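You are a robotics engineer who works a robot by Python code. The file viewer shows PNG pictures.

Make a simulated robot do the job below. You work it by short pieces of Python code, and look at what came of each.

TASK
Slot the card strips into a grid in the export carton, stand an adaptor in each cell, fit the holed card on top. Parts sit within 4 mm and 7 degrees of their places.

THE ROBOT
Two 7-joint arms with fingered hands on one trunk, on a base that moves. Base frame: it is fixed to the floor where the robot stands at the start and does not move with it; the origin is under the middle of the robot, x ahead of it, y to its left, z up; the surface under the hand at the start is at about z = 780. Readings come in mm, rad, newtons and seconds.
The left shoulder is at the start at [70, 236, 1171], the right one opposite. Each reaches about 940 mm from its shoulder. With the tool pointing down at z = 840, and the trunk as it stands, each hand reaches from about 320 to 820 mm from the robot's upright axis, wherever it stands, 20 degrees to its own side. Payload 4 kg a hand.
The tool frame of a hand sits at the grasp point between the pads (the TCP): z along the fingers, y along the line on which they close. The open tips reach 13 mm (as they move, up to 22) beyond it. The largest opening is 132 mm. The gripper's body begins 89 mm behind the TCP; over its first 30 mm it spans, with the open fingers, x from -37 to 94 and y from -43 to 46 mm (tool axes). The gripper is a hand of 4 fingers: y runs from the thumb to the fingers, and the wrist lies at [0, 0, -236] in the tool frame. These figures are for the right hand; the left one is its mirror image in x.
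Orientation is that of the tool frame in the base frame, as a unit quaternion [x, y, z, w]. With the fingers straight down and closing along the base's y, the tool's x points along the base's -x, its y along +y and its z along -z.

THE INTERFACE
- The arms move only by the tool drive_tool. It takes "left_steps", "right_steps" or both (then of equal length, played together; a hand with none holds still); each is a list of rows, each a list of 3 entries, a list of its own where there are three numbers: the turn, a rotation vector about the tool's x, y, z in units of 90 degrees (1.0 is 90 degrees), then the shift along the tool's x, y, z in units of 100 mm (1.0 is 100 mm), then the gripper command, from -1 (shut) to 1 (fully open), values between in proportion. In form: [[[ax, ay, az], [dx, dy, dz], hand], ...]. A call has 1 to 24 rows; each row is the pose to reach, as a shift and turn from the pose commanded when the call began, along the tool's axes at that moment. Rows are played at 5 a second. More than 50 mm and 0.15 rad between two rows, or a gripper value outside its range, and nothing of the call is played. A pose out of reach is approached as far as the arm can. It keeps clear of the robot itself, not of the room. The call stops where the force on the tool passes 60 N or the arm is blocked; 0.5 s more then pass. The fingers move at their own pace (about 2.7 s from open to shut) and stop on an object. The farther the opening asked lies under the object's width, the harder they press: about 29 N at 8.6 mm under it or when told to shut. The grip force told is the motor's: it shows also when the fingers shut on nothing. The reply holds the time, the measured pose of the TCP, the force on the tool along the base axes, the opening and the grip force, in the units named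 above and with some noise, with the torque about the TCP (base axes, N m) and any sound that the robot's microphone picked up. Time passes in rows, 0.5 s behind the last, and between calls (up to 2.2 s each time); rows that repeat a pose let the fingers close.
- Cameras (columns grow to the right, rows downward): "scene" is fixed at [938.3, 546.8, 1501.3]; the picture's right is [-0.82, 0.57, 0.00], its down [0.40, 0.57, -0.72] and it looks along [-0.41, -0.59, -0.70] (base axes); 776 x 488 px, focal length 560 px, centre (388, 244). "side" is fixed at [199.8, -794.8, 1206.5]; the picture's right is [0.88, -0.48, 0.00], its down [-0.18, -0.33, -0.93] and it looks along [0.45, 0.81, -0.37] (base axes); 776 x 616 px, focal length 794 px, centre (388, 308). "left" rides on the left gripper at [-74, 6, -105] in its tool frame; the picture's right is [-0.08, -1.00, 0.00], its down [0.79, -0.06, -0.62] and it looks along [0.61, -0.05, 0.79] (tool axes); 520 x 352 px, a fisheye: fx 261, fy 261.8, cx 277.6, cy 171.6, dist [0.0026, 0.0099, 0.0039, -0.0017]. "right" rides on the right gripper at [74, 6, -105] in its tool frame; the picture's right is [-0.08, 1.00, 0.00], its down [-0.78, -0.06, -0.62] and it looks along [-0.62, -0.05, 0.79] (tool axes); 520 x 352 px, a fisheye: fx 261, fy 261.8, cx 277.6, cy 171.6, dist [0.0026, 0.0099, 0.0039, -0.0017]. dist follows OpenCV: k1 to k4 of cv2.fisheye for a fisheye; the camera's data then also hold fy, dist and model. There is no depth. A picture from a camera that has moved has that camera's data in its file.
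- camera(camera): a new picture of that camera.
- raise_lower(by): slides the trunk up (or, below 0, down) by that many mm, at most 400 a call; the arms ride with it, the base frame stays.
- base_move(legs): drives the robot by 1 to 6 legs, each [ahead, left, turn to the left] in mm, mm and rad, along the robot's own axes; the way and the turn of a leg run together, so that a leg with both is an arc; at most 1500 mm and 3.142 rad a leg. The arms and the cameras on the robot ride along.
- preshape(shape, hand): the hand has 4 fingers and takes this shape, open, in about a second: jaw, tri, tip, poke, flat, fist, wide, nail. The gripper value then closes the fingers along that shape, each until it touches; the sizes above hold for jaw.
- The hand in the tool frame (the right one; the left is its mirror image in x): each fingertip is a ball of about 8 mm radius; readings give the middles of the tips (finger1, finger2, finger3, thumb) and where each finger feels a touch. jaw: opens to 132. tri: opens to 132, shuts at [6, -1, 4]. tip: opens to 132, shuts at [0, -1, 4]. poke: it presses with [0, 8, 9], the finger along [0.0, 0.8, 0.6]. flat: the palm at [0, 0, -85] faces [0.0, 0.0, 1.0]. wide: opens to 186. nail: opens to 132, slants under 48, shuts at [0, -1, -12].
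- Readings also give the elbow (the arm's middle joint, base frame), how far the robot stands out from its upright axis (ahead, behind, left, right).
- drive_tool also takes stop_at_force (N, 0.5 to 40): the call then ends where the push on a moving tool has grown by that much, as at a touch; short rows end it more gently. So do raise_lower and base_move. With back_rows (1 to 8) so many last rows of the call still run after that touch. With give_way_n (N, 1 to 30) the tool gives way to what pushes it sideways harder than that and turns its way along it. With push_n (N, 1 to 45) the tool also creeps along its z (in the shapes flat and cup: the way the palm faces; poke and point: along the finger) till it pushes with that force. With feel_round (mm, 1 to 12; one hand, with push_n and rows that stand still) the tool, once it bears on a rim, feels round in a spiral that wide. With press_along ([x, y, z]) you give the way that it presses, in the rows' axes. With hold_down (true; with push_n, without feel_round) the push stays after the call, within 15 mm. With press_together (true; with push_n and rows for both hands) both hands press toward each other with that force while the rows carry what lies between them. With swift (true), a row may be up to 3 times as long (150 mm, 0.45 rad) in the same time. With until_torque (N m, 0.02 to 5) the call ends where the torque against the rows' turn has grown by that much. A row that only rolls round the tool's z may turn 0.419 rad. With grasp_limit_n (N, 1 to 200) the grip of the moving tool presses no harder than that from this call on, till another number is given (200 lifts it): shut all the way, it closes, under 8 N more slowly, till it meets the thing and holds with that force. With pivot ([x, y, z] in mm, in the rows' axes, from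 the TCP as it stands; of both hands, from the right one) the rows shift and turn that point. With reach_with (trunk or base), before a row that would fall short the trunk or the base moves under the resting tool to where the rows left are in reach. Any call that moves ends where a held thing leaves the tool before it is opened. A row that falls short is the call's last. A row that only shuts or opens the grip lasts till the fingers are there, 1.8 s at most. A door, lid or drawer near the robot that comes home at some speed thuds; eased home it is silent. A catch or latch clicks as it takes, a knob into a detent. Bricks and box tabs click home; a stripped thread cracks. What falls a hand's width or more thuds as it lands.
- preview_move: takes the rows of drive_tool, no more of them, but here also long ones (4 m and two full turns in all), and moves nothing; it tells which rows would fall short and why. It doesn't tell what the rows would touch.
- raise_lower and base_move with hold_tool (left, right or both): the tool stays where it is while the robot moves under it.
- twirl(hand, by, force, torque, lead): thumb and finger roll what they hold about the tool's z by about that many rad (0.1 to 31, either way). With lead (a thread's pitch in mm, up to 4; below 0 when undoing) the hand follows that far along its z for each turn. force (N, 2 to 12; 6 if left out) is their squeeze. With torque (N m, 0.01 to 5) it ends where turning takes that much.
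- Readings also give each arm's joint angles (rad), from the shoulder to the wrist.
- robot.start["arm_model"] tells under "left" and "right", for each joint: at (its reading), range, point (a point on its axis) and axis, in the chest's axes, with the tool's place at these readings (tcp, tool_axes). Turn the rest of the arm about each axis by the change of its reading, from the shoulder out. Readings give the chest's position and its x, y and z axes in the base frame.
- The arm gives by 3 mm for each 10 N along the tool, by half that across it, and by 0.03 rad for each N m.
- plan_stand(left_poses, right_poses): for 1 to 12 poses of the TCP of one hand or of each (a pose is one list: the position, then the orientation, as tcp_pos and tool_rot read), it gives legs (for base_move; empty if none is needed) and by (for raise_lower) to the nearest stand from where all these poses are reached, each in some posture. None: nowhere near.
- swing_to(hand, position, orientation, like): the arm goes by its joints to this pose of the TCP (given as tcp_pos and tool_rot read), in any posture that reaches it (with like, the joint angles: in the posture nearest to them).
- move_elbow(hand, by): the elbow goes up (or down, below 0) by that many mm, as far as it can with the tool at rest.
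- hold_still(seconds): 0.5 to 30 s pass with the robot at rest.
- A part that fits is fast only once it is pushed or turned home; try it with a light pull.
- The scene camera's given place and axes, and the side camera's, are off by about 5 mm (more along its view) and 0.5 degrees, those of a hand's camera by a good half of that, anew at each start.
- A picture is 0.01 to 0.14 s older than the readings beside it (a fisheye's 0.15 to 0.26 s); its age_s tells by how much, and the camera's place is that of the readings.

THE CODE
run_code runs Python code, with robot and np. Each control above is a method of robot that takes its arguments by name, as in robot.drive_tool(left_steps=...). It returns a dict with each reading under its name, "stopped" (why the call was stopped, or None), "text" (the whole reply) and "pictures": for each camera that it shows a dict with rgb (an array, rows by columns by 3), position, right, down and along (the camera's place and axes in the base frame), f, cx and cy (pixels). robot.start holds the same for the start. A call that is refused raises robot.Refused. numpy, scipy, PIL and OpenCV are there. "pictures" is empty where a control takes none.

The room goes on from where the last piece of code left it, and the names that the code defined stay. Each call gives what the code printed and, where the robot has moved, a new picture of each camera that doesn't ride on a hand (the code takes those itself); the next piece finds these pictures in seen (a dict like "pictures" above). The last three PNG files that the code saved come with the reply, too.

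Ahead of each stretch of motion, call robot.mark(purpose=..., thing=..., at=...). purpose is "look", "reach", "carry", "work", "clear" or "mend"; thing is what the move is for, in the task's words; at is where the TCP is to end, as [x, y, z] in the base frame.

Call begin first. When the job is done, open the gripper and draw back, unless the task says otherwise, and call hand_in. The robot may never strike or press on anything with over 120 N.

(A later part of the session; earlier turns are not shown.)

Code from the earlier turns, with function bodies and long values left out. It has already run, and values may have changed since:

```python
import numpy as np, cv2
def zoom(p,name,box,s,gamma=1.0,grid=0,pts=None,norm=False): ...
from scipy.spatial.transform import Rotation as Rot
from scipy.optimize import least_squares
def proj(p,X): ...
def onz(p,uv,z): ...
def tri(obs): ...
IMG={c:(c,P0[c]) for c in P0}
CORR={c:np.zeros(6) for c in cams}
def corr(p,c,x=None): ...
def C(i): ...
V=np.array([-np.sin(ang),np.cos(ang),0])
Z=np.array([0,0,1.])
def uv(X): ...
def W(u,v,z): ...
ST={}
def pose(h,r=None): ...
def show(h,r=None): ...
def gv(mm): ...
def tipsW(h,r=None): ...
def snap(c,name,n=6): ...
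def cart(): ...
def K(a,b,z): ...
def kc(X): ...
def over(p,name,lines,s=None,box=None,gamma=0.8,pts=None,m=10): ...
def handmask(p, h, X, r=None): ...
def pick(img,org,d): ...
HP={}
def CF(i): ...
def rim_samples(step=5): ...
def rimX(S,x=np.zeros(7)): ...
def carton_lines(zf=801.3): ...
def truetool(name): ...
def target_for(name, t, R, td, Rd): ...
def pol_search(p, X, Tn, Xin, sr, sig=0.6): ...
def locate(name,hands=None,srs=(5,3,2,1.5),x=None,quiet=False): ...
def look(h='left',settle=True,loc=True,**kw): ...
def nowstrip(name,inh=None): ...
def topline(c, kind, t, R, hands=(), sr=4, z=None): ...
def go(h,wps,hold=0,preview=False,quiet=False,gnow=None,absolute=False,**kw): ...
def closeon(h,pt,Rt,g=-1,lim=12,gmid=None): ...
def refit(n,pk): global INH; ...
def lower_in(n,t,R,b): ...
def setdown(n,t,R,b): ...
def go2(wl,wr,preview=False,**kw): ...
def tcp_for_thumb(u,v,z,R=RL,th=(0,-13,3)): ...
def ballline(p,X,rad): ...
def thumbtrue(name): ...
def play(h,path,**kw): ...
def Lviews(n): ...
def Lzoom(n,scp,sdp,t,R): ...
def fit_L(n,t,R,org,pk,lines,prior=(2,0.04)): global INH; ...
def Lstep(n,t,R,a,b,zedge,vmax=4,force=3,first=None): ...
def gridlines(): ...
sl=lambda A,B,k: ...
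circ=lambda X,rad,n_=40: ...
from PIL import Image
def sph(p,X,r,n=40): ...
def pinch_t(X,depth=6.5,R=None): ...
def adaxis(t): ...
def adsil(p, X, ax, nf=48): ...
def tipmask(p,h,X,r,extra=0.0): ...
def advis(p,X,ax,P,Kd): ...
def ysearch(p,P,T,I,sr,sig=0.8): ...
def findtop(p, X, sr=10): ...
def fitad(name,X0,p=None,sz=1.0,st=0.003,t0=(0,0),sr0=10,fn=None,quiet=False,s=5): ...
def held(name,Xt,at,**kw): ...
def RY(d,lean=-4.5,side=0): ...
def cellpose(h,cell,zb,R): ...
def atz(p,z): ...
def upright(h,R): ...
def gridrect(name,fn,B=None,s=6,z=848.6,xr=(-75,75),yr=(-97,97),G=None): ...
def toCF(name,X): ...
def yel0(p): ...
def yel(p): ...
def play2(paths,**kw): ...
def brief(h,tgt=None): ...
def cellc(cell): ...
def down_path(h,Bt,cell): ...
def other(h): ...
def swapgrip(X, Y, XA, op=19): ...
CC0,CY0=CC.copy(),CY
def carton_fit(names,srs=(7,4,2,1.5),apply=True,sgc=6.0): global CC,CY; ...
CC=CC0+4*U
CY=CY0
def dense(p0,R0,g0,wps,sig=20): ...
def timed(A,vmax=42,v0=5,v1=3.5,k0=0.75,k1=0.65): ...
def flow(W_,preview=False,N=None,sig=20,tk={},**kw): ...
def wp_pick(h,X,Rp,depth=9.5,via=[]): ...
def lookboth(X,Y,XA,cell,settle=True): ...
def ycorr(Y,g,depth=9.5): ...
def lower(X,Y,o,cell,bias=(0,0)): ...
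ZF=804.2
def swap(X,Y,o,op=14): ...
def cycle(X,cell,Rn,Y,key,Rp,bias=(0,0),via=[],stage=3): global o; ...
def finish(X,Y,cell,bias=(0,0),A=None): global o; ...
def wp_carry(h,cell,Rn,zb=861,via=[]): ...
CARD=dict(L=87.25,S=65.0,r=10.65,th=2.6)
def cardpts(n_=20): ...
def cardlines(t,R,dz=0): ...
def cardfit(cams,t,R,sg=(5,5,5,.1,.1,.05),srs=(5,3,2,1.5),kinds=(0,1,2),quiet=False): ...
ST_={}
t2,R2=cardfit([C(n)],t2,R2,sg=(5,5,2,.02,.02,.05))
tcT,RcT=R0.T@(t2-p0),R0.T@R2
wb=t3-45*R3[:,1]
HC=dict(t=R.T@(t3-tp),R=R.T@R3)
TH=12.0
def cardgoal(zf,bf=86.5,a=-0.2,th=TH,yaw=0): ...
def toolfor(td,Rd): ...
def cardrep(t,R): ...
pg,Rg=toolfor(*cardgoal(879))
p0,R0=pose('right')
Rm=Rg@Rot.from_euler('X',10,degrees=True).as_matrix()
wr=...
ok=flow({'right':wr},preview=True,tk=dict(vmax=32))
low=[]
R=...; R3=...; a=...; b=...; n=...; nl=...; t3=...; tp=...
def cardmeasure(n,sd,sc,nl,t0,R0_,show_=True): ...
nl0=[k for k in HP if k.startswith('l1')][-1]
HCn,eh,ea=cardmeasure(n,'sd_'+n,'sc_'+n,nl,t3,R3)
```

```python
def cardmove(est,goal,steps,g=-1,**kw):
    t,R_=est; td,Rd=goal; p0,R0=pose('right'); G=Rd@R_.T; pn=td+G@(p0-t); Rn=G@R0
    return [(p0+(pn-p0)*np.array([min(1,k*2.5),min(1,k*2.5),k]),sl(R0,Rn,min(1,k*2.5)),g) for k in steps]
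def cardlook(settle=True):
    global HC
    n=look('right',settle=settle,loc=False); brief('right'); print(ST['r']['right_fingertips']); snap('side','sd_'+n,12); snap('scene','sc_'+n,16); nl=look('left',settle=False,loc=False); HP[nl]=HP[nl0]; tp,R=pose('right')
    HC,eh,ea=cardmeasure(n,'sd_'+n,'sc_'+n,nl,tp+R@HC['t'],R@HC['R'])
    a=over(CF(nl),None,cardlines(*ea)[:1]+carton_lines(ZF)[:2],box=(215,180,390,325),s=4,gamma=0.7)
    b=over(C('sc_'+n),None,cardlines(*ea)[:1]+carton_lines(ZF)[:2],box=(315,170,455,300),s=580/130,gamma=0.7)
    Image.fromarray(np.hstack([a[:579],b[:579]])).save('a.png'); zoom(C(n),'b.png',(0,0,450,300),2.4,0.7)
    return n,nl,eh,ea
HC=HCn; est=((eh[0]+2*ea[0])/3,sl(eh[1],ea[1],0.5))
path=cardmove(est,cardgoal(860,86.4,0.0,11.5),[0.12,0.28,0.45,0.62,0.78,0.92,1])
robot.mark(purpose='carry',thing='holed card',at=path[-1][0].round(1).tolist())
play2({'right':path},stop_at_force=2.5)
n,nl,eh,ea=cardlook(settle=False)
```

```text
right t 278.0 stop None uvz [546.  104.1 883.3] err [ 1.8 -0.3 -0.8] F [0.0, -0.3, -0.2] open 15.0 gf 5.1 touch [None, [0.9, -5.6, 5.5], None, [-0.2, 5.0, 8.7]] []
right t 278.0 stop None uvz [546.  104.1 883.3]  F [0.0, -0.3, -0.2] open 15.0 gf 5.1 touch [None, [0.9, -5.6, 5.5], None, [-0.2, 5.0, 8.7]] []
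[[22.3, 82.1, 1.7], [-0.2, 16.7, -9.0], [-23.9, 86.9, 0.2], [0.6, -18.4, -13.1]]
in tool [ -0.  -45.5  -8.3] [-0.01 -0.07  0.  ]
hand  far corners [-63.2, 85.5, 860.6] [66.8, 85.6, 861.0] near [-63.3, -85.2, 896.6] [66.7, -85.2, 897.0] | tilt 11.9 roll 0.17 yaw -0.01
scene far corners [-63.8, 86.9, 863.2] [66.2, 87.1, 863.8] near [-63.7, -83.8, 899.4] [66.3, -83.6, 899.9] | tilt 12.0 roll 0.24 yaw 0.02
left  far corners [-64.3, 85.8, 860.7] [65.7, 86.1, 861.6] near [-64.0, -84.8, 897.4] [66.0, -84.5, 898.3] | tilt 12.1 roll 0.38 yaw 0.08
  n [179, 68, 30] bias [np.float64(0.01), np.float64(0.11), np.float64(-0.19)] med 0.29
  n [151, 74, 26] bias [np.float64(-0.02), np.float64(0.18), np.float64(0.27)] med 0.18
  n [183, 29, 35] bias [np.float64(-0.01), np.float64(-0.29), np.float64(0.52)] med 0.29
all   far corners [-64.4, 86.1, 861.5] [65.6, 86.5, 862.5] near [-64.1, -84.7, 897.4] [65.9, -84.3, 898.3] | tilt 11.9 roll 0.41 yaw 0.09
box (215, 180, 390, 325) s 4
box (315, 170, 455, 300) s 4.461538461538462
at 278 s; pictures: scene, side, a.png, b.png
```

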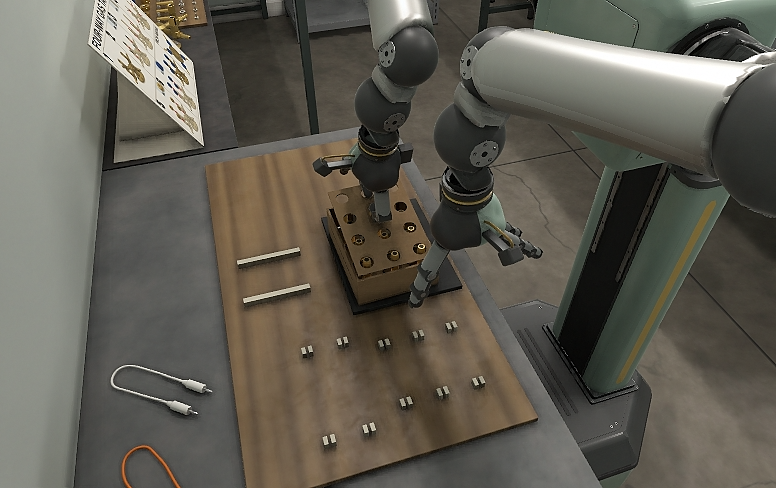

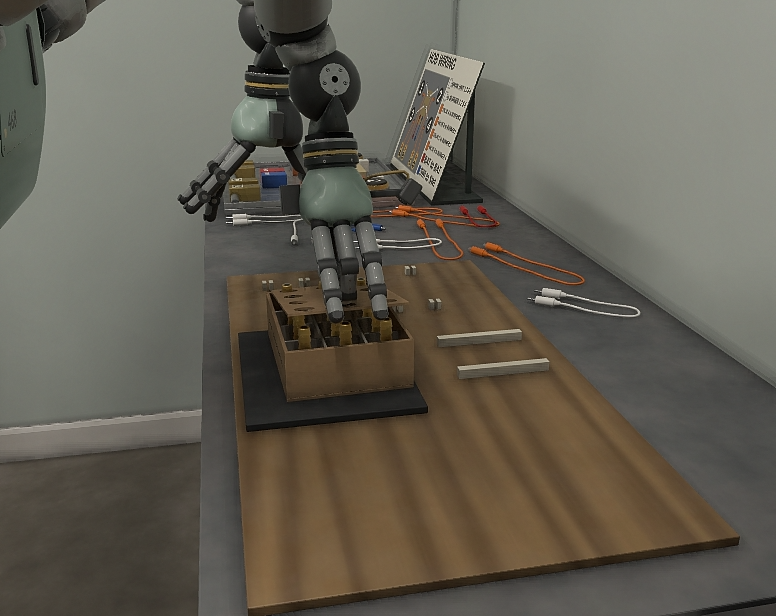

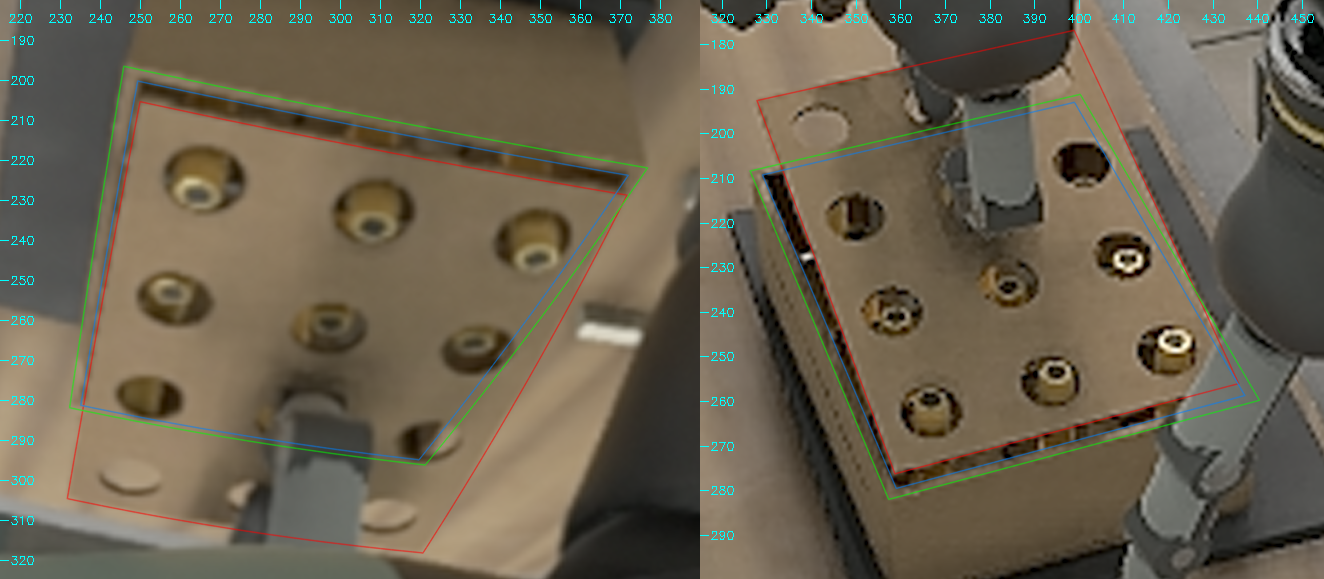

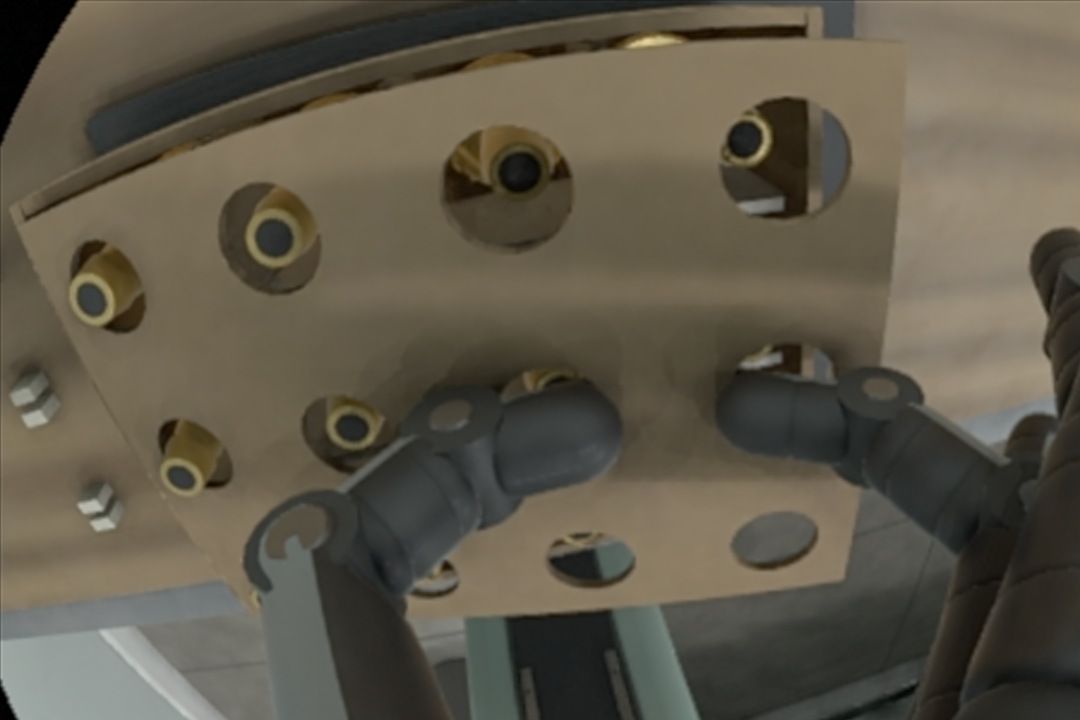

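```python
def locate_card(name):
    # hand camera against the parts of the rim that the card leaves free
    c,p=IMG[name]; S=rim_samples(2); X,Tn=rimX(S); Sm=S.copy(); Sm[:,2]=0.5; Xm=rimX(Sm)[0]; x=np.zeros(6); sg=np.array([1.5]*3+[0.003]*3)
    tp,R=p['tool']; t,Rc=tp+R@HC['t'],R@HC['R']; cp=C(name)['position']; d=X-cp; k=((t-cp)@Rc[:,2])/(d@Rc[:,2]); H=(cp+d*k[:,None]-t)@Rc
    inh=np.min([np.hypot(H[:,0]-i,H[:,1]-j) for i in(-45,0,45) for j in(-67.5,-22.5,22.5,67.5)],0)<8.5
    vis=((abs(H[:,0])>66.5)|(abs(H[:,1])>89)|(inh&(H[:,0]>30)))
    for sr in(3,2,1.5):
        pc=corr(p,c,CORR[c]+x); q,nn,s=pol_search(pc,X,Tn,Xm,sr); ok=vis&(s>2.5)
        f=lambda y:np.concatenate([y/sg,((proj(corr(p,c,CORR[c]+y),X[ok])-q[ok])*nn[ok]).sum(1)/0.6]); sol=least_squares(f,x,loss='cauchy',x_scale=sg); x=sol.x
    HP[name]=x; pt,Rt=truetool(name); print('n',[int((ok&(S[:,0]==sx)&(S[:,1]==ax)).sum()) for sx,ax in((1,0),(-1,0),(1,1),(-1,1))],'med',np.median(np.abs(sol.fun[6:]*.6)).round(2))
    e=pt+Rt@HC['t'],Rt@HC['R']; cardrep(*e); return e
er=locate_card(n)
over(CF(n),'a.png',cardlines(*er)[:1]+carton_lines(ZF)[:2],box=(0,0,380,130),s=3.4,gamma=0.7)
```

```text
n [82, 0, 44, 12] med 0.11
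far corners [-65.3, 86.4, 862.0] [64.7, 86.8, 863.6] near [-65.3, -84.3, 898.1] [64.7, -83.9, 899.7] | tilt 11.9 roll 0.72 yaw 0.01
box (0, 0, 380, 130) s 3.4
at 278 s; pictures: a.png
```

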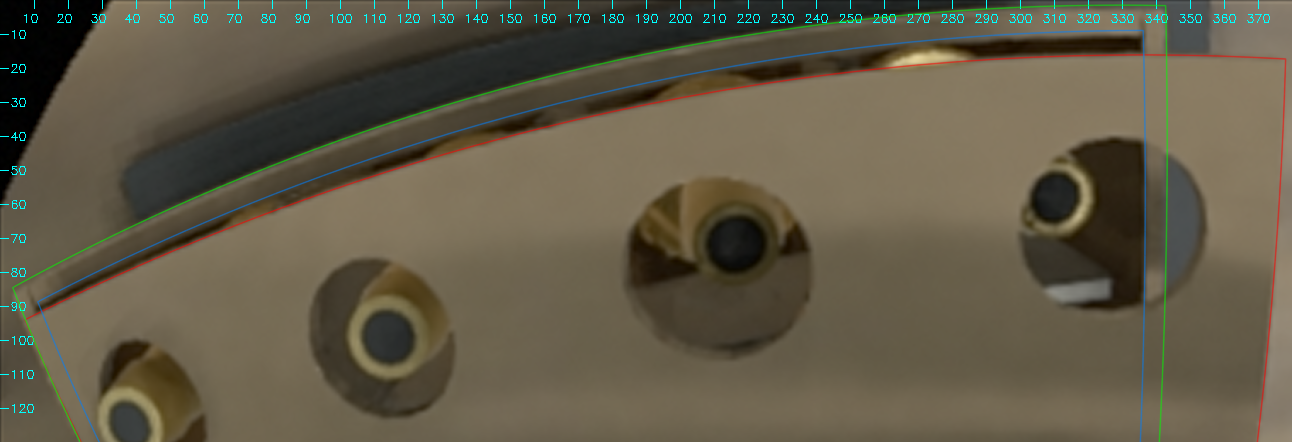

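```python
def cardvis(cp,X,t,Rc,m=1.5):
    d=X-cp; k=((t-cp)@Rc[:,2])/(d@Rc[:,2]); H=(cp+d*k[:,None]-t)@Rc
    inh=np.min([np.hypot(H[:,0]-i,H[:,1]-j) for i in(-45,0,45) for j in(-67.5,-22.5,22.5,67.5)],0)<8.0
    return (abs(H[:,0])>65+m)|(abs(H[:,1])>87.25+m)|inh|(k>1)
def joint(names,t,Rc,quiet=False):
    P,T,I,Kd=cardpts(24); S=rim_samples(3); X,Tn=rimX(S); Sm=S.copy(); Sm[:,2]=0.5; Xm=rimX(Sm)[0]
    sg=np.concatenate([[3,3,3,.02,.02,.02]]+[[1.5]*3+[0.005]*3 if IMG[q][0] in('left','right') else [0.4]*3+[0.0005]*3 for q in names]); x=np.zeros(len(sg))
    for i,q in enumerate(names):
        if q in HP and IMG[q][0] in('left','right'): x[6+6*i:12+6*i]=HP[q]
    cam=lambda y,i:corr(IMG[names[i]][1],IMG[names[i]][0],CORR[IMG[names[i]][0]]+y[6+6*i:12+6*i]); ps=lambda y:(t+Rc@y[:3],Rc@Rot.from_rotvec(y[3:6]).as_matrix())
    stems=np.array([K(a,b,z) for a in(-45,0,45) for b in(-67.5,-22.5,22.5,67.5) for z in np.arange(852,873.1,3)])
    def stemmask(p,Y):
        d=Y-p['position']; L=np.linalg.norm(d,axis=1); d=d/L[:,None]; st=stems[(stems-t)@Rc[:,2]>-2]; e=st-p['position']; al=d@e.T
        return ((np.sqrt(np.maximum((e**2).sum(1)[None]-al**2,0))<8.5)&(al<L[:,None]+6)).any(1) if len(st) else np.zeros(len(Y),bool)
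    for sr in(2.5,1.5,1.2):
        tt,Rr=ps(x); O=[]
        for i,q_ in enumerate(names):
            p=cam(x,i); Y=tt+P@Rr.T; q,nn,s=pol_search(p,Y,T@Rr.T,tt+I@Rr.T,sr); ok=(s>4)&~stemmask(p,Y)
            q2,n2,s2=pol_search(p,X,Tn,Xm,sr); ok2=(s2>3)&cardvis(p['position'],X,tt,Rr,3.0)
            for h in('left','right'):
                ok&=~handmask(p,h,Y); ok2&=~handmask(p,h,X)
            O.append((q,nn,ok,q2,n2,ok2))
        def f(y):
            tt,Rr=ps(y); out=[y/sg]
            for i,(q,nn,ok,q2,n2,ok2) in enumerate(O):
                p=cam(y,i); out+=[((proj(p,tt+P[ok]@Rr.T)-q[ok])*nn[ok]).sum(1)/0.5,((proj(p,X[ok2])-q2[ok2])*n2[ok2]).sum(1)/0.5]
            return np.concatenate(out)
        sol=least_squares(f,x,loss='soft_l1',x_scale=sg); x=sol.x
    for i,q in enumerate(names): HP[q]=x[6+6*i:12+6*i]
    if not quiet: print([(q,int(o_[2].sum()),int(o_[5].sum())) for q,o_ in zip(names,O)],'med',np.median(np.abs(sol.fun[len(x):]*.5)).round(2)); cardrep(*ps(x))
    return ps(x)
for names in ([nl,'sc_'+n,'sd_'+n],[n,nl],[n,nl,'sc_'+n,'sd_'+n]): ej=joint(names,*ea)
for nm in(n,nl,'sc_'+n):
    p=CF(nm); print(nm,[(kc(onz(p,findtop(p,K(a,b,873.0),3)[0],873.0))[:2]-[a,b]).round(1).tolist() for a,b in((45,67.5),(0,67.5),(45,22.5),(0,22.5))])
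print(ST_[(45,67.5)],ST_[(0,67.5)],ST_[(0,22.5)])
```

```text
[('l127', 245, 120), ('sc_r126', 256, 97), ('sd_r126', 206, 219)] med 0.14
far corners [-64.5, 85.6, 861.8] [65.5, 86.0, 862.7] near [-64.3, -85.1, 897.6] [65.7, -84.8, 898.6] | tilt 11.9 roll 0.42 yaw 0.07
[('r126', 249, 64), ('l127', 248, 121)] med 0.18
far corners [-65.2, 85.6, 861.3] [64.8, 85.9, 862.3] near [-65.0, -85.2, 897.1] [65.0, -84.9, 898.1] | tilt 11.8 roll 0.43 yaw 0.05
[('r126', 249, 64), ('l127', 247, 121), ('sc_r126', 257, 99), ('sd_r126', 207, 220)] med 0.19
far corners [-65.0, 85.7, 861.8] [65.0, 86.0, 862.6] near [-64.8, -85.1, 897.8] [65.2, -84.8, 898.5] | tilt 11.9 roll 0.34 yaw 0.08
r126 [[0.5, -1.1], [-0.8, 1.1], [-0.7, -0.3], [0.6, -0.8]]
l127 [[0.5, -1.3], [-0.8, 1.1], [-0.6, -0.1], [0.3, -1.0]]
sc_r126 [[0.0, -1.2], [-1.1, 1.6], [-0.9, -0.3], [0.6, -0.8]]
[45.94 66.58] [-0.37 68.82] [ 1.16 22.08]
at 278 s; pictures: none, as the robot has not moved
```

```python
p0,R0=pose('right'); cu,cv=cart()
path=[(p0+db*cv-0.1*cu-dz*Z,R0,-1) for db,dz in((0.2,2),(0.5,4),(0.9,6),(1.3,7.5),(1.4,8.3))]
robot.mark(purpose='carry',thing='holed card',at=path[-1][0].round(1).tolist())
play2({'right':path},stop_at_force=2.5)
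n,nl,eh,ea=cardlook(settle=False); ej=joint([n,nl,'sc_'+n,'sd_'+n],*ea)
```

```text
right t 279.5 stop None uvz [546.2 105.4 876.8] err [ 0.3 -0.1  1.8] F [0.2, -0.3, -0.5] open 14.9 gf 5.3 touch [None, [0.2, -5.7, 6.7], None, [-0.9, 5.6, 8.6]] []
right t 279.5 stop None uvz [546.2 105.4 876.8]  F [0.2, -0.3, -0.5] open 14.9 gf 5.3 touch [None, [0.2, -5.7, 6.7], None, [-0.9, 5.6, 8.6]] []
[[22.3, 82.1, 1.7], [0.0, 14.9, -9.6], [-23.9, 86.9, 0.2], [0.2, -18.8, -11.8]]
in tool [ -0.1 -46.   -7.3] [-1.05  0.33  0.11]
hand  far corners [-63.6, 86.5, 852.1] [66.4, 86.9, 851.6] near [-62.9, -83.6, 890.9] [67.1, -83.2, 890.5] | tilt 12.8 roll -0.21 yaw 0.22
scene far corners [-64.0, 86.8, 851.6] [66.0, 87.0, 851.2] near [-63.6, -82.9, 892.2] [66.4, -82.6, 891.9] | tilt 13.5 roll -0.15 yaw 0.13
left  far corners [-63.6, 86.0, 850.6] [66.4, 86.0, 850.4] near [-63.6, -83.7, 891.3] [66.4, -83.7, 891.1] | tilt 13.5 roll -0.09 yaw 0.00
  n [189, 64, 26] bias [np.float64(0.09), np.float64(0.11), np.float64(0.72)] med 0.28
  n [146, 66, 35] bias [np.float64(-0.02), np.float64(0.2), np.float64(0.2)] med 0.18
  n [180, 36, 30] bias [np.float64(0.09), np.float64(-0.49), np.float64(1.03)] med 0.3
all   far corners [-63.9, 86.8, 852.0] [66.1, 86.9, 852.2] near [-63.9, -83.4, 890.2] [66.1, -83.4, 890.4] | tilt 12.6 roll 0.07 yaw 0.00
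box (215, 180, 390, 325) s 4
box (315, 170, 455, 300) s 4.461538461538462
[('r128', 242, 134), ('l129', 233, 137), ('sc_r128', 243, 119), ('sd_r128', 180, 240)] med 0.18
far corners [-64.3, 86.5, 851.9] [65.7, 86.4, 852.0] near [-64.5, -83.7, 890.3] [65.5, -83.8, 890.5] | tilt 12.7 roll 0.06 yaw -0.07
at 280 s; pictures: scene, side, a.png, b.png
```

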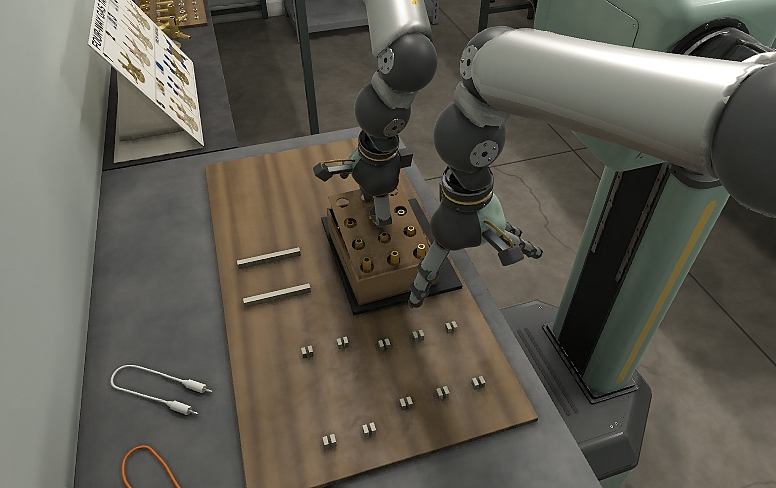

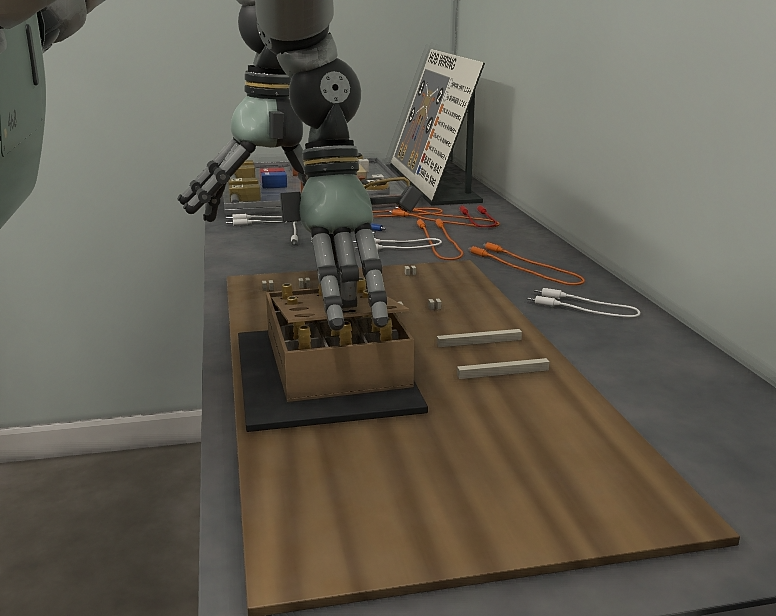

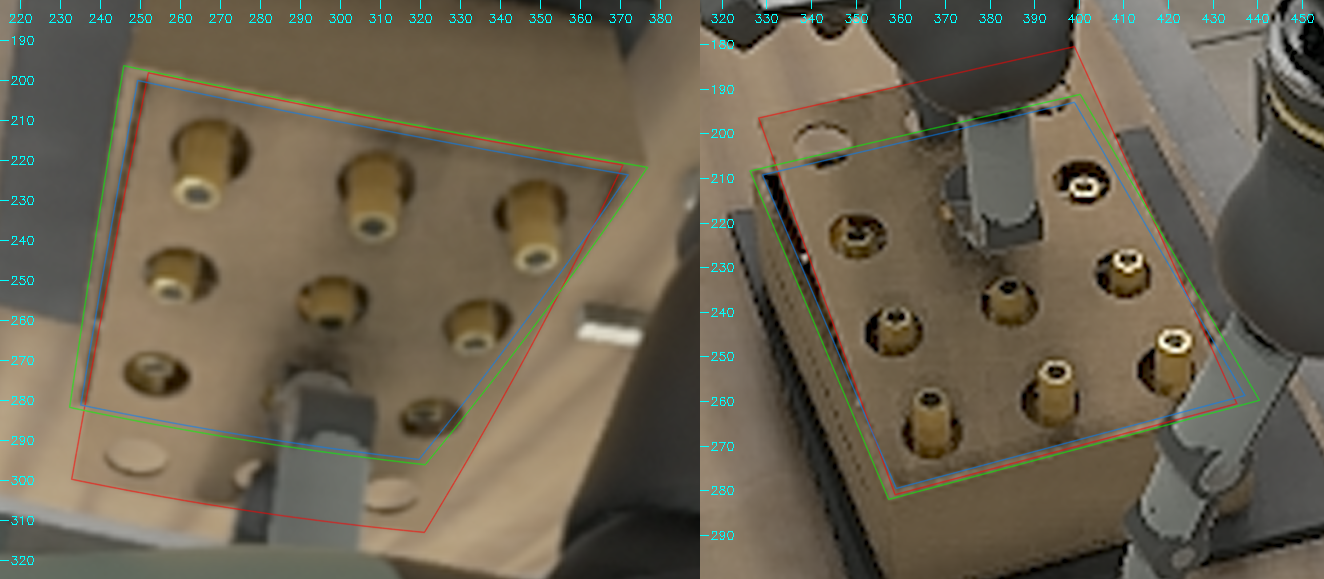

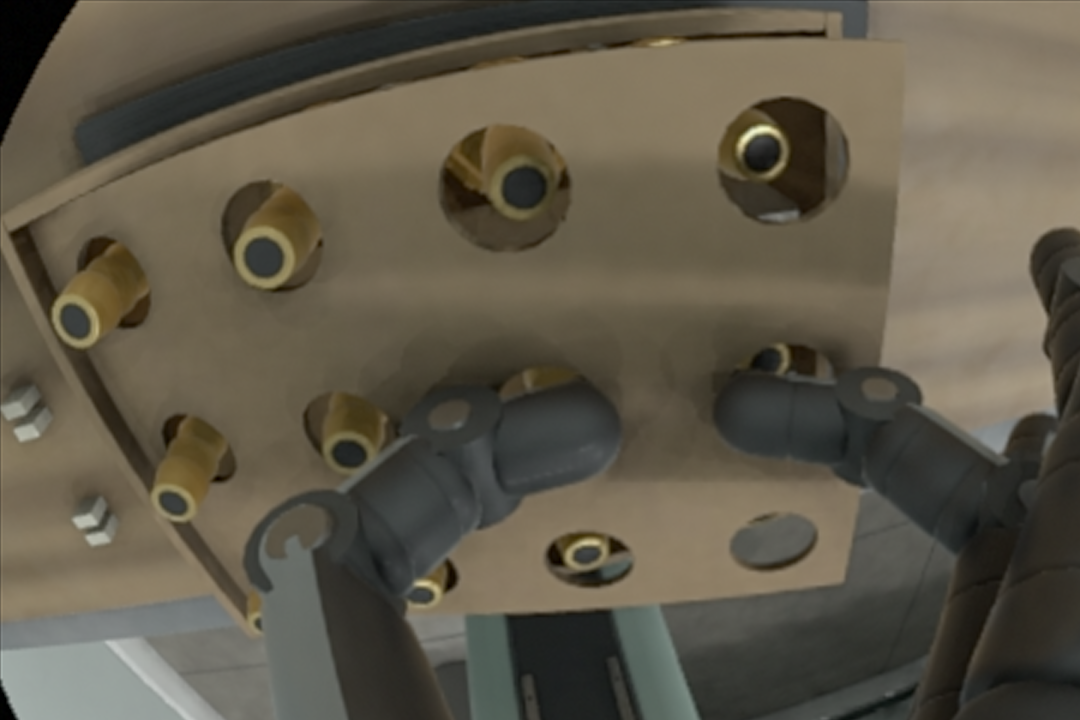

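```python
p0,R0=pose('right')
path=[(p0+0.9*cv-0.5*cu,R0,-1)]
robot.mark(purpose='carry',thing='holed card',at=path[-1][0].round(1).tolist())
play2({'right':path})
n,nl,eh,ea=cardlook(settle=False); ej=joint([n,nl,'sc_'+n,'sd_'+n],*ea); print('thumb',kc(toCF(n,tipsW('right')[3])))
```

```text
right t 280.1 stop None uvz [544.2 107.1 877. ] err [-1.4  0.9  0.2] F [0.3, 0.5, 0.0] open 14.9 gf 4.7 touch [None, [0.1, -5.0, 6.5], None, [-0.2, 6.0, 8.3]] []
right t 280.1 stop None uvz [544.2 107.1 877. ]  F [0.3, 0.5, 0.0] open 14.9 gf 4.7 touch [None, [0.1, -5.0, 6.5], None, [-0.2, 6.0, 8.3]] []
[[22.3, 82.1, 1.7], [0.0, 14.9, -9.6], [-23.9, 86.9, 0.2], [0.2, -18.8, -11.8]]
in tool [ -0.  -45.9  -7.5] [ 0.23  0.12 -0.08]
hand  far corners [-65.3, 88.5, 852.9] [64.7, 88.6, 852.3] near [-64.9, -81.8, 891.1] [65.1, -81.7, 890.4] | tilt 12.6 roll -0.30 yaw 0.14
scene far corners [-64.7, 88.0, 852.8] [65.3, 88.1, 852.3] near [-64.5, -81.9, 892.3] [65.5, -81.9, 891.8] | tilt 13.1 roll -0.22 yaw 0.06
left  far corners [-63.6, 86.1, 850.5] [66.4, 85.9, 850.1] near [-63.8, -83.8, 890.1] [66.2, -84.1, 889.6] | tilt 13.1 roll -0.20 yaw -0.05
  n [190, 66, 25] bias [np.float64(0.1), np.float64(0.12), np.float64(0.32)] med 0.31
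  n [148, 66, 31] bias [np.float64(-0.02), np.float64(0.22), np.float64(0.11)] med 0.18
  n [184, 37, 30] bias [np.float64(0.08), np.float64(-0.98), np.float64(0.52)] med 0.38
all   far corners [-64.4, 87.7, 852.0] [65.6, 87.6, 852.1] near [-64.6, -82.5, 890.2] [65.4, -82.7, 890.3] | tilt 12.6 roll 0.05 yaw -0.07
box (215, 180, 390, 325) s 4
box (315, 170, 455, 300) s 4.461538461538462
[('r130', 240, 134), ('l131', 239, 137), ('sc_r130', 246, 127), ('sd_r130', 179, 242)] med 0.19
far corners [-64.6, 87.1, 851.9] [65.4, 86.9, 852.0] near [-64.8, -83.2, 890.3] [65.2, -83.3, 890.4] | tilt 12.7 roll 0.03 yaw -0.08
thumb [  0.42 -23.02 882.72]
at 280 s; pictures: scene, side, a.png, b.png
```

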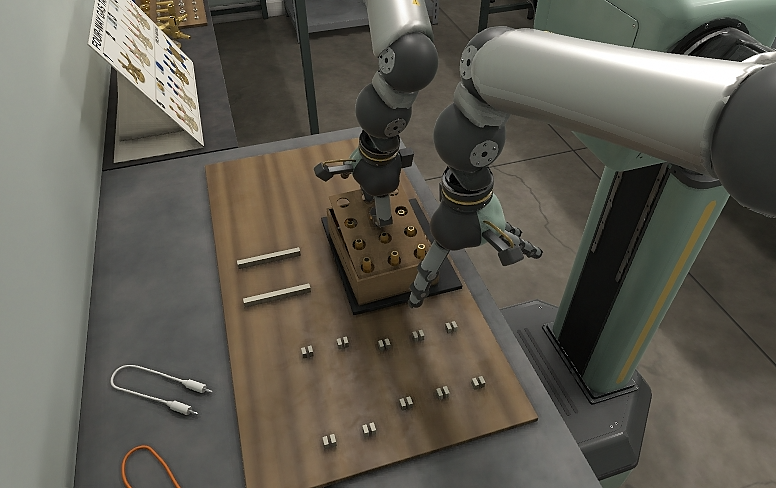

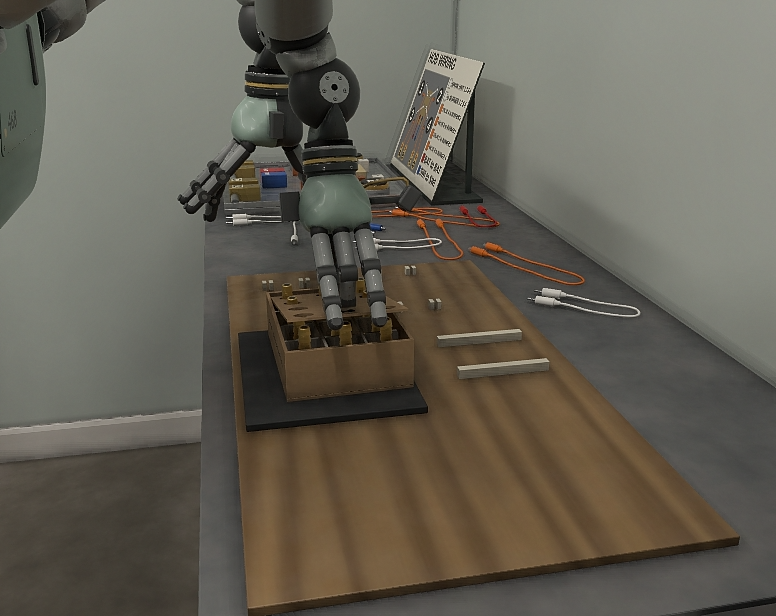

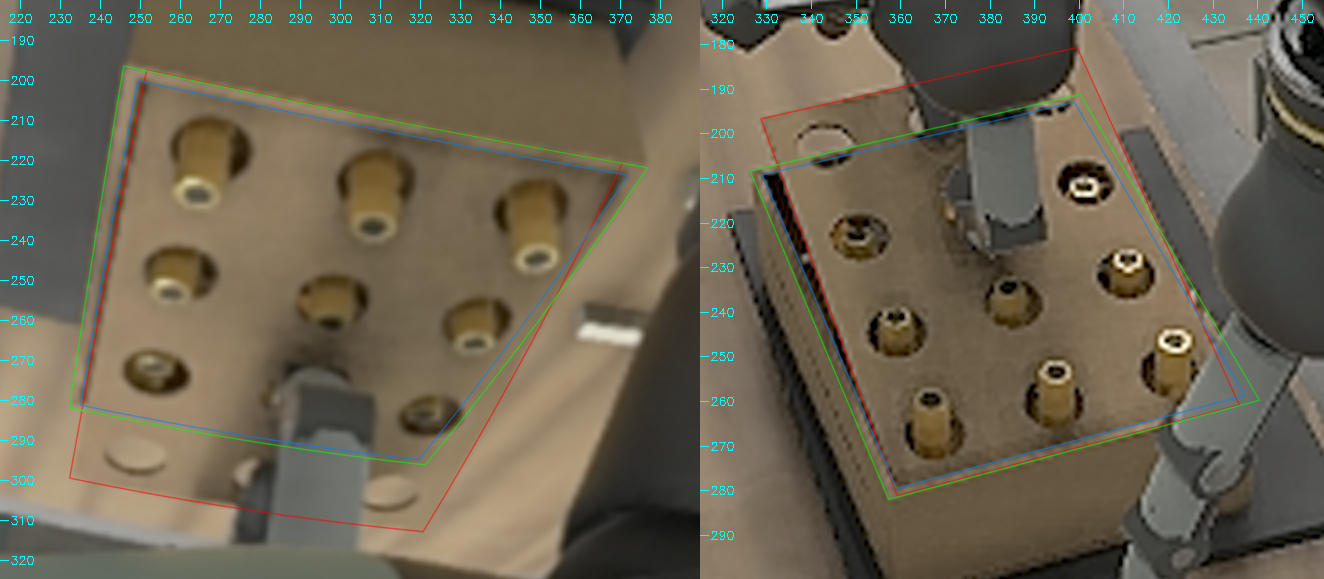

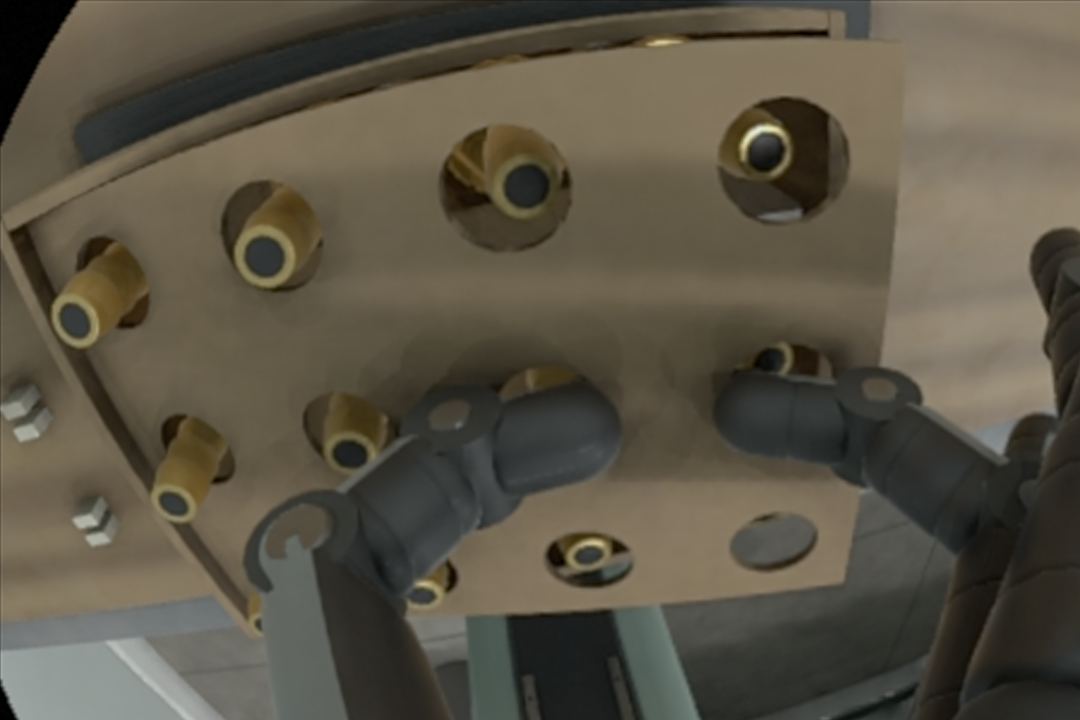

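```python
p0,R0=pose('right')
robot.mark(purpose='clear',thing='holed card',at=(p0+30*Z).round(1).tolist())
play2({'right':[(p0,R0,gv(21)),(p0+3*Z,R0,gv(21)),(p0+12*Z,R0,gv(24)),(p0+24*Z,R0,gv(28)),(p0+30*Z,R0,gv(30))]})
n=look('right',settle=False,loc=False); snap('side','sd_'+n,12); snap('scene','sc_'+n,16); nl=look('left',settle=False,loc=False); HP[nl]=HP[nl0]
tf,Rf_=K(0,0,851.8),np.array([cu,cv,Z]).T
e=cardfit([CF('sc_'+n),CF(nl),C(n)],tf,Rf_,sg=(3,3,5,.08,.08,.02),srs=(5,3,2,1.5),kinds=(0,)); cardrep(*e)
a=zoom(CF(nl),None,(215,180,390,325),4,0.7); b=zoom(C('sc_'+n),None,(315,170,455,300),580/130,0.7)
Image.fromarray(np.hstack([a[:579],b[:579]])).save('a.png'); zoom(C(n),'b.png',(0,0,450,300),2.4,0.7)
```

```text
right t 282.3 stop None uvz [546.6 106.7 906.5] err [ 2.4 -0.5 -0.5] F [-0.1, 0.3, 0.7] open 27.9 gf 0.1 touch None []
  n [215, 0, 0] bias [np.float64(0.19), None, None] med 0.33
  n [209, 0, 0] bias [np.float64(0.03), None, None] med 0.19
  n [128, 0, 0] bias [np.float64(0.02), None, None] med 0.72
far corners [-64.7, 86.8, 852.0] [65.3, 87.0, 852.0] near [-64.5, -87.7, 851.2] [65.5, -87.5, 851.2] | tilt -0.3 roll 0.02 yaw 0.08
at 282 s; pictures: scene, side, a.png, b.png
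```

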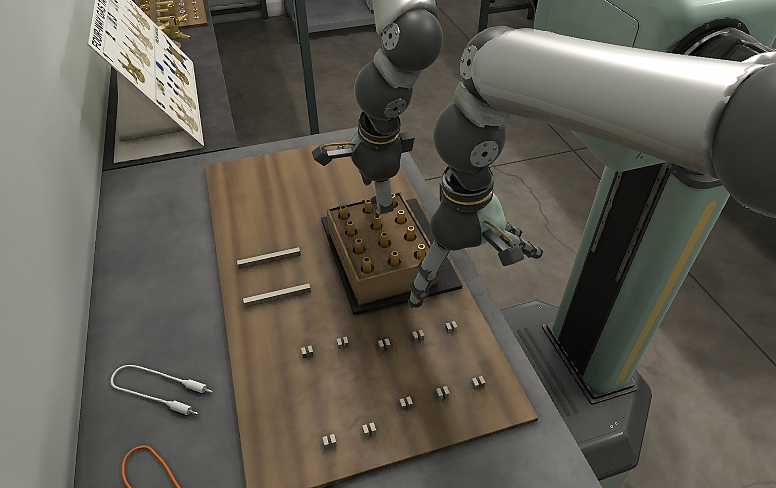

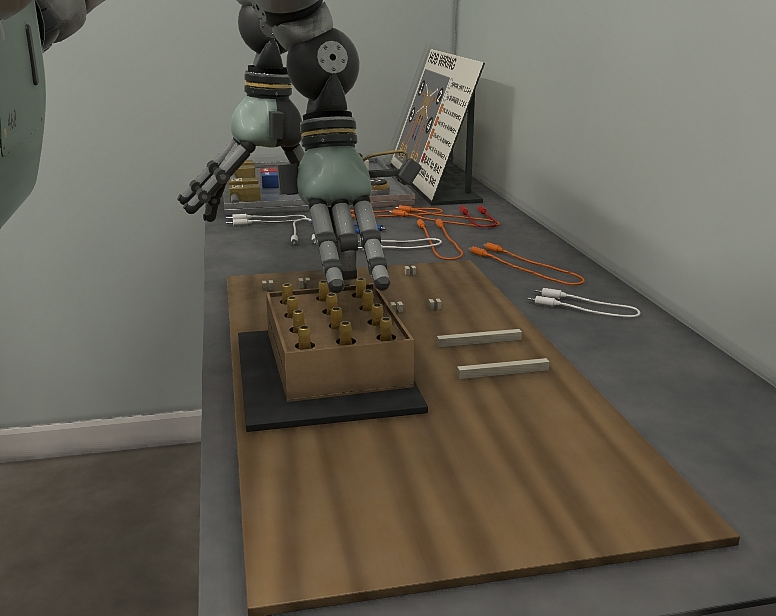

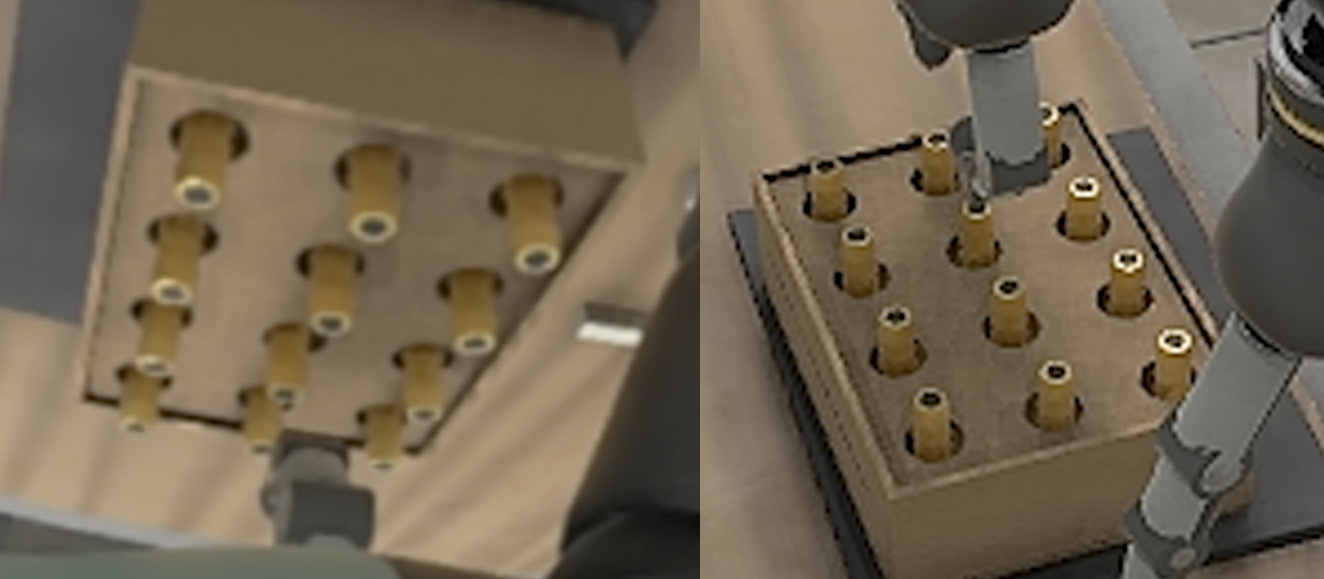

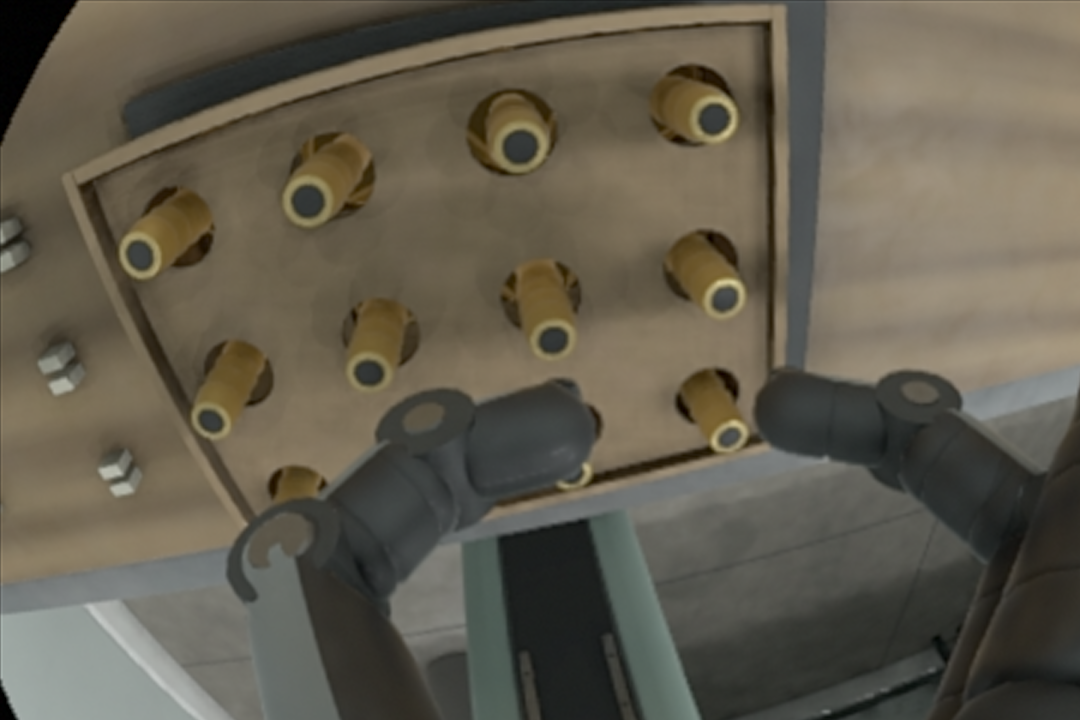

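```python
p0,R0=pose('right'); end=W(530,-50,975)
W_={'right':[(p0+35*Z-10*V,R0,gv(55)),(end,RY(75,-3),1)]}
if flow(W_,preview=True):
    robot.mark(purpose='clear',thing='holed card',at=end.round(1).tolist())
    flow(W_,N=11)
brief('left'); snap('side','sdF',16); snap('scene','scF',24); nl=look('left',settle=False,loc=False); carton_fit(['scF','sdF',nl],sgc=1.0); cu,cv=cart()
e=cardfit([CF('scF'),CF(nl),CF('sdF')],K(0,0,851.8),np.array([cu,cv,Z]).T,sg=(3,3,5,.08,.08,.02),srs=(3,2,1.5),kinds=(0,)); cardrep(*e)
for a in(-45,0,45):
    row=[]
    for b in(-67.5,-22.5,22.5,67.5):
        X_,_=tri([(CF(k),findtop(CF(k),K(a,b,873.0),1.8)[0]) for k in('scF','sdF')]); row.append((kc(X_)-[a,b,0]).round(1).tolist())
    print(a,row)
a=zoom(C('sdF'),None,(240,262,440,432),3.4,0.75); b=zoom(C('scF'),None,(310,175,470,320),578/145,0.75)
Image.fromarray(np.hstack([a[:577],b[:577]])).save('a.png'); print('carton moved',uv(CC-CC0).round(1),round(CY-CY0,2))
```

```text
rows 9 hands apart >= 251 every row is in reach right fingertips at the last pose, as 
right t 285.7 stop None uvz [527.7 -50.6 974.1] err [-2.3 -0.5 -0.9] F [-0.1, 0.3, 1.0] open 128.8 gf 0.1 touch None []
left t 285.7 stop None uvz [479.7 345.7 933.5]  F [-0.7, 0.0, -0.5] open 132.1 gf 0.1 touch None []
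carton shift [-0.02 -0.06  0.01] now [542.4 149.8   0. ] 2.25 n [259, 246, 241] med 0.2 [[-0.0, -0.0, 0.0], [0.0, 0.0, 0.0], [0.2, -1.4, -0.9]]
  n [217, 0, 0] bias [np.float64(0.03), None, None] med 0.11
  n [213, 0, 0] bias [np.float64(0.12), None, None] med 0.27
  n [156, 0, 0] bias [np.float64(0.1), None, None] med 0.2
far corners [-64.8, 87.0, 852.5] [65.2, 86.8, 852.6] near [-65.1, -87.5, 852.2] [64.9, -87.7, 852.3] | tilt -0.1 roll 0.02 yaw -0.09
-45 [[0.0, -0.1, 873.7], [0.4, 1.8, 873.5], [-0.7, 0.8, 873.5], [-0.9, 1.5, 873.6]]
0 [[-0.2, 0.5, 873.5], [-2.2, -1.2, 873.1], [1.1, -0.2, 873.3], [-0.3, 1.8, 873.5]]
45 [[0.3, 1.1, 873.5], [-0.6, -0.6, 874.3], [-0.3, -1.6, 871.5], [0.4, 1.0, 875.0]]
carton moved [3.8 0.4 0. ] 1.24
at 286 s; pictures: scene, side, a.png
```

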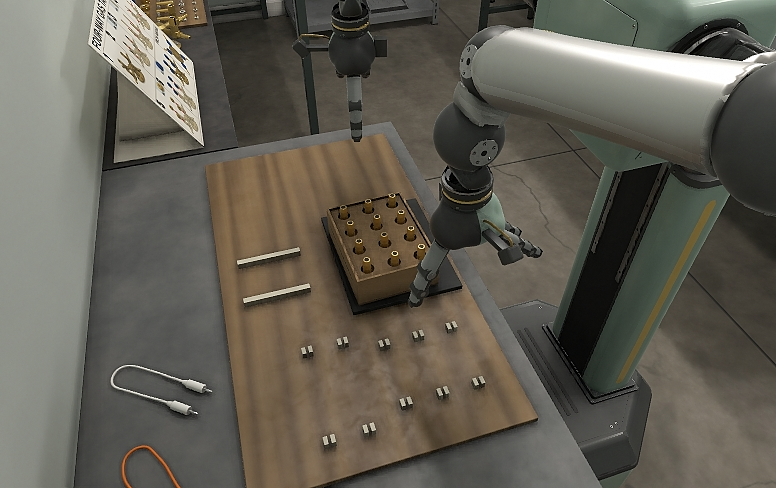

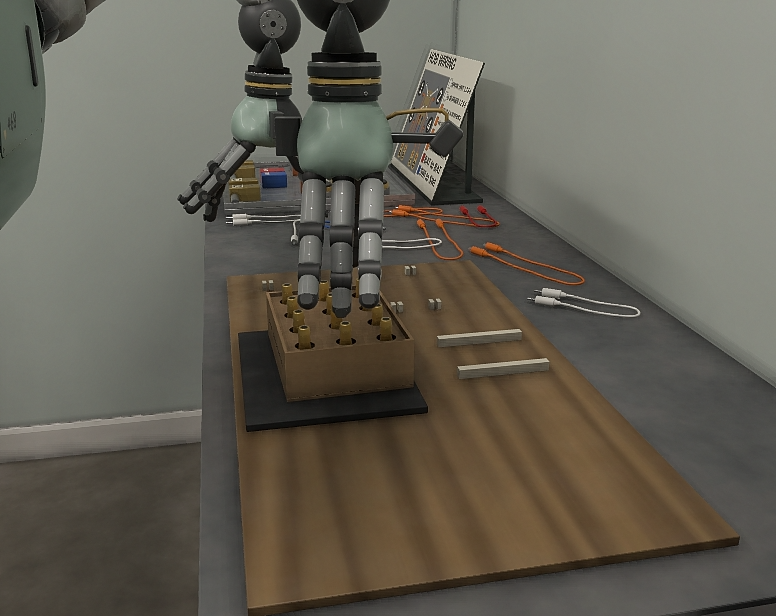

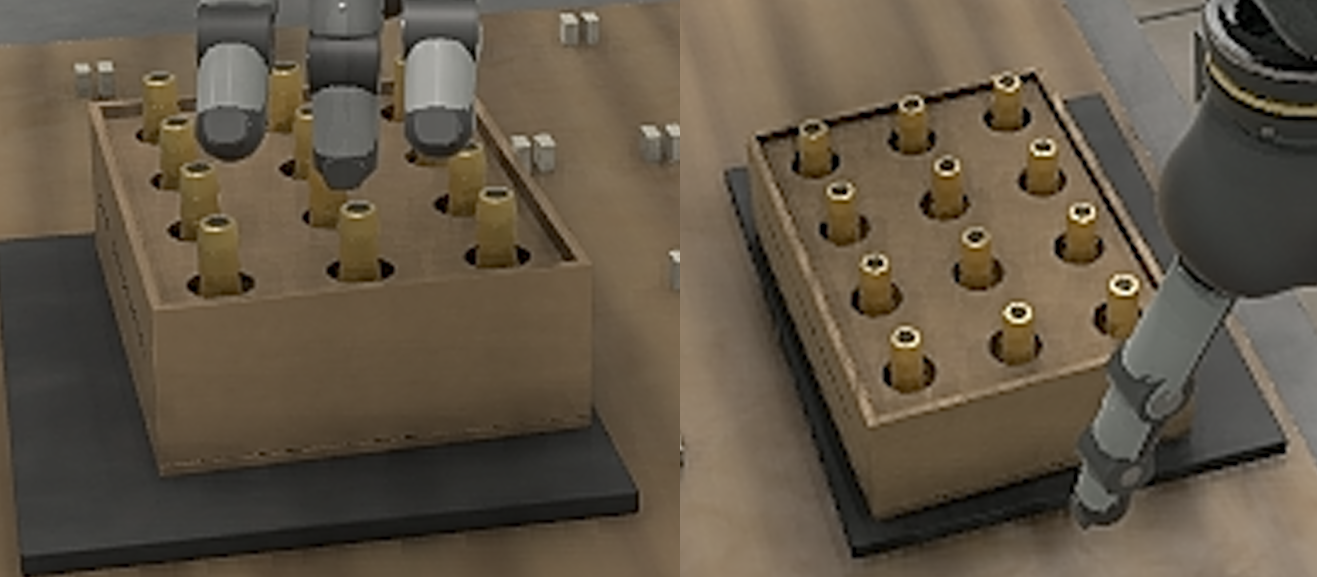

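Request:
hand_in()

```text
Handed in.
```

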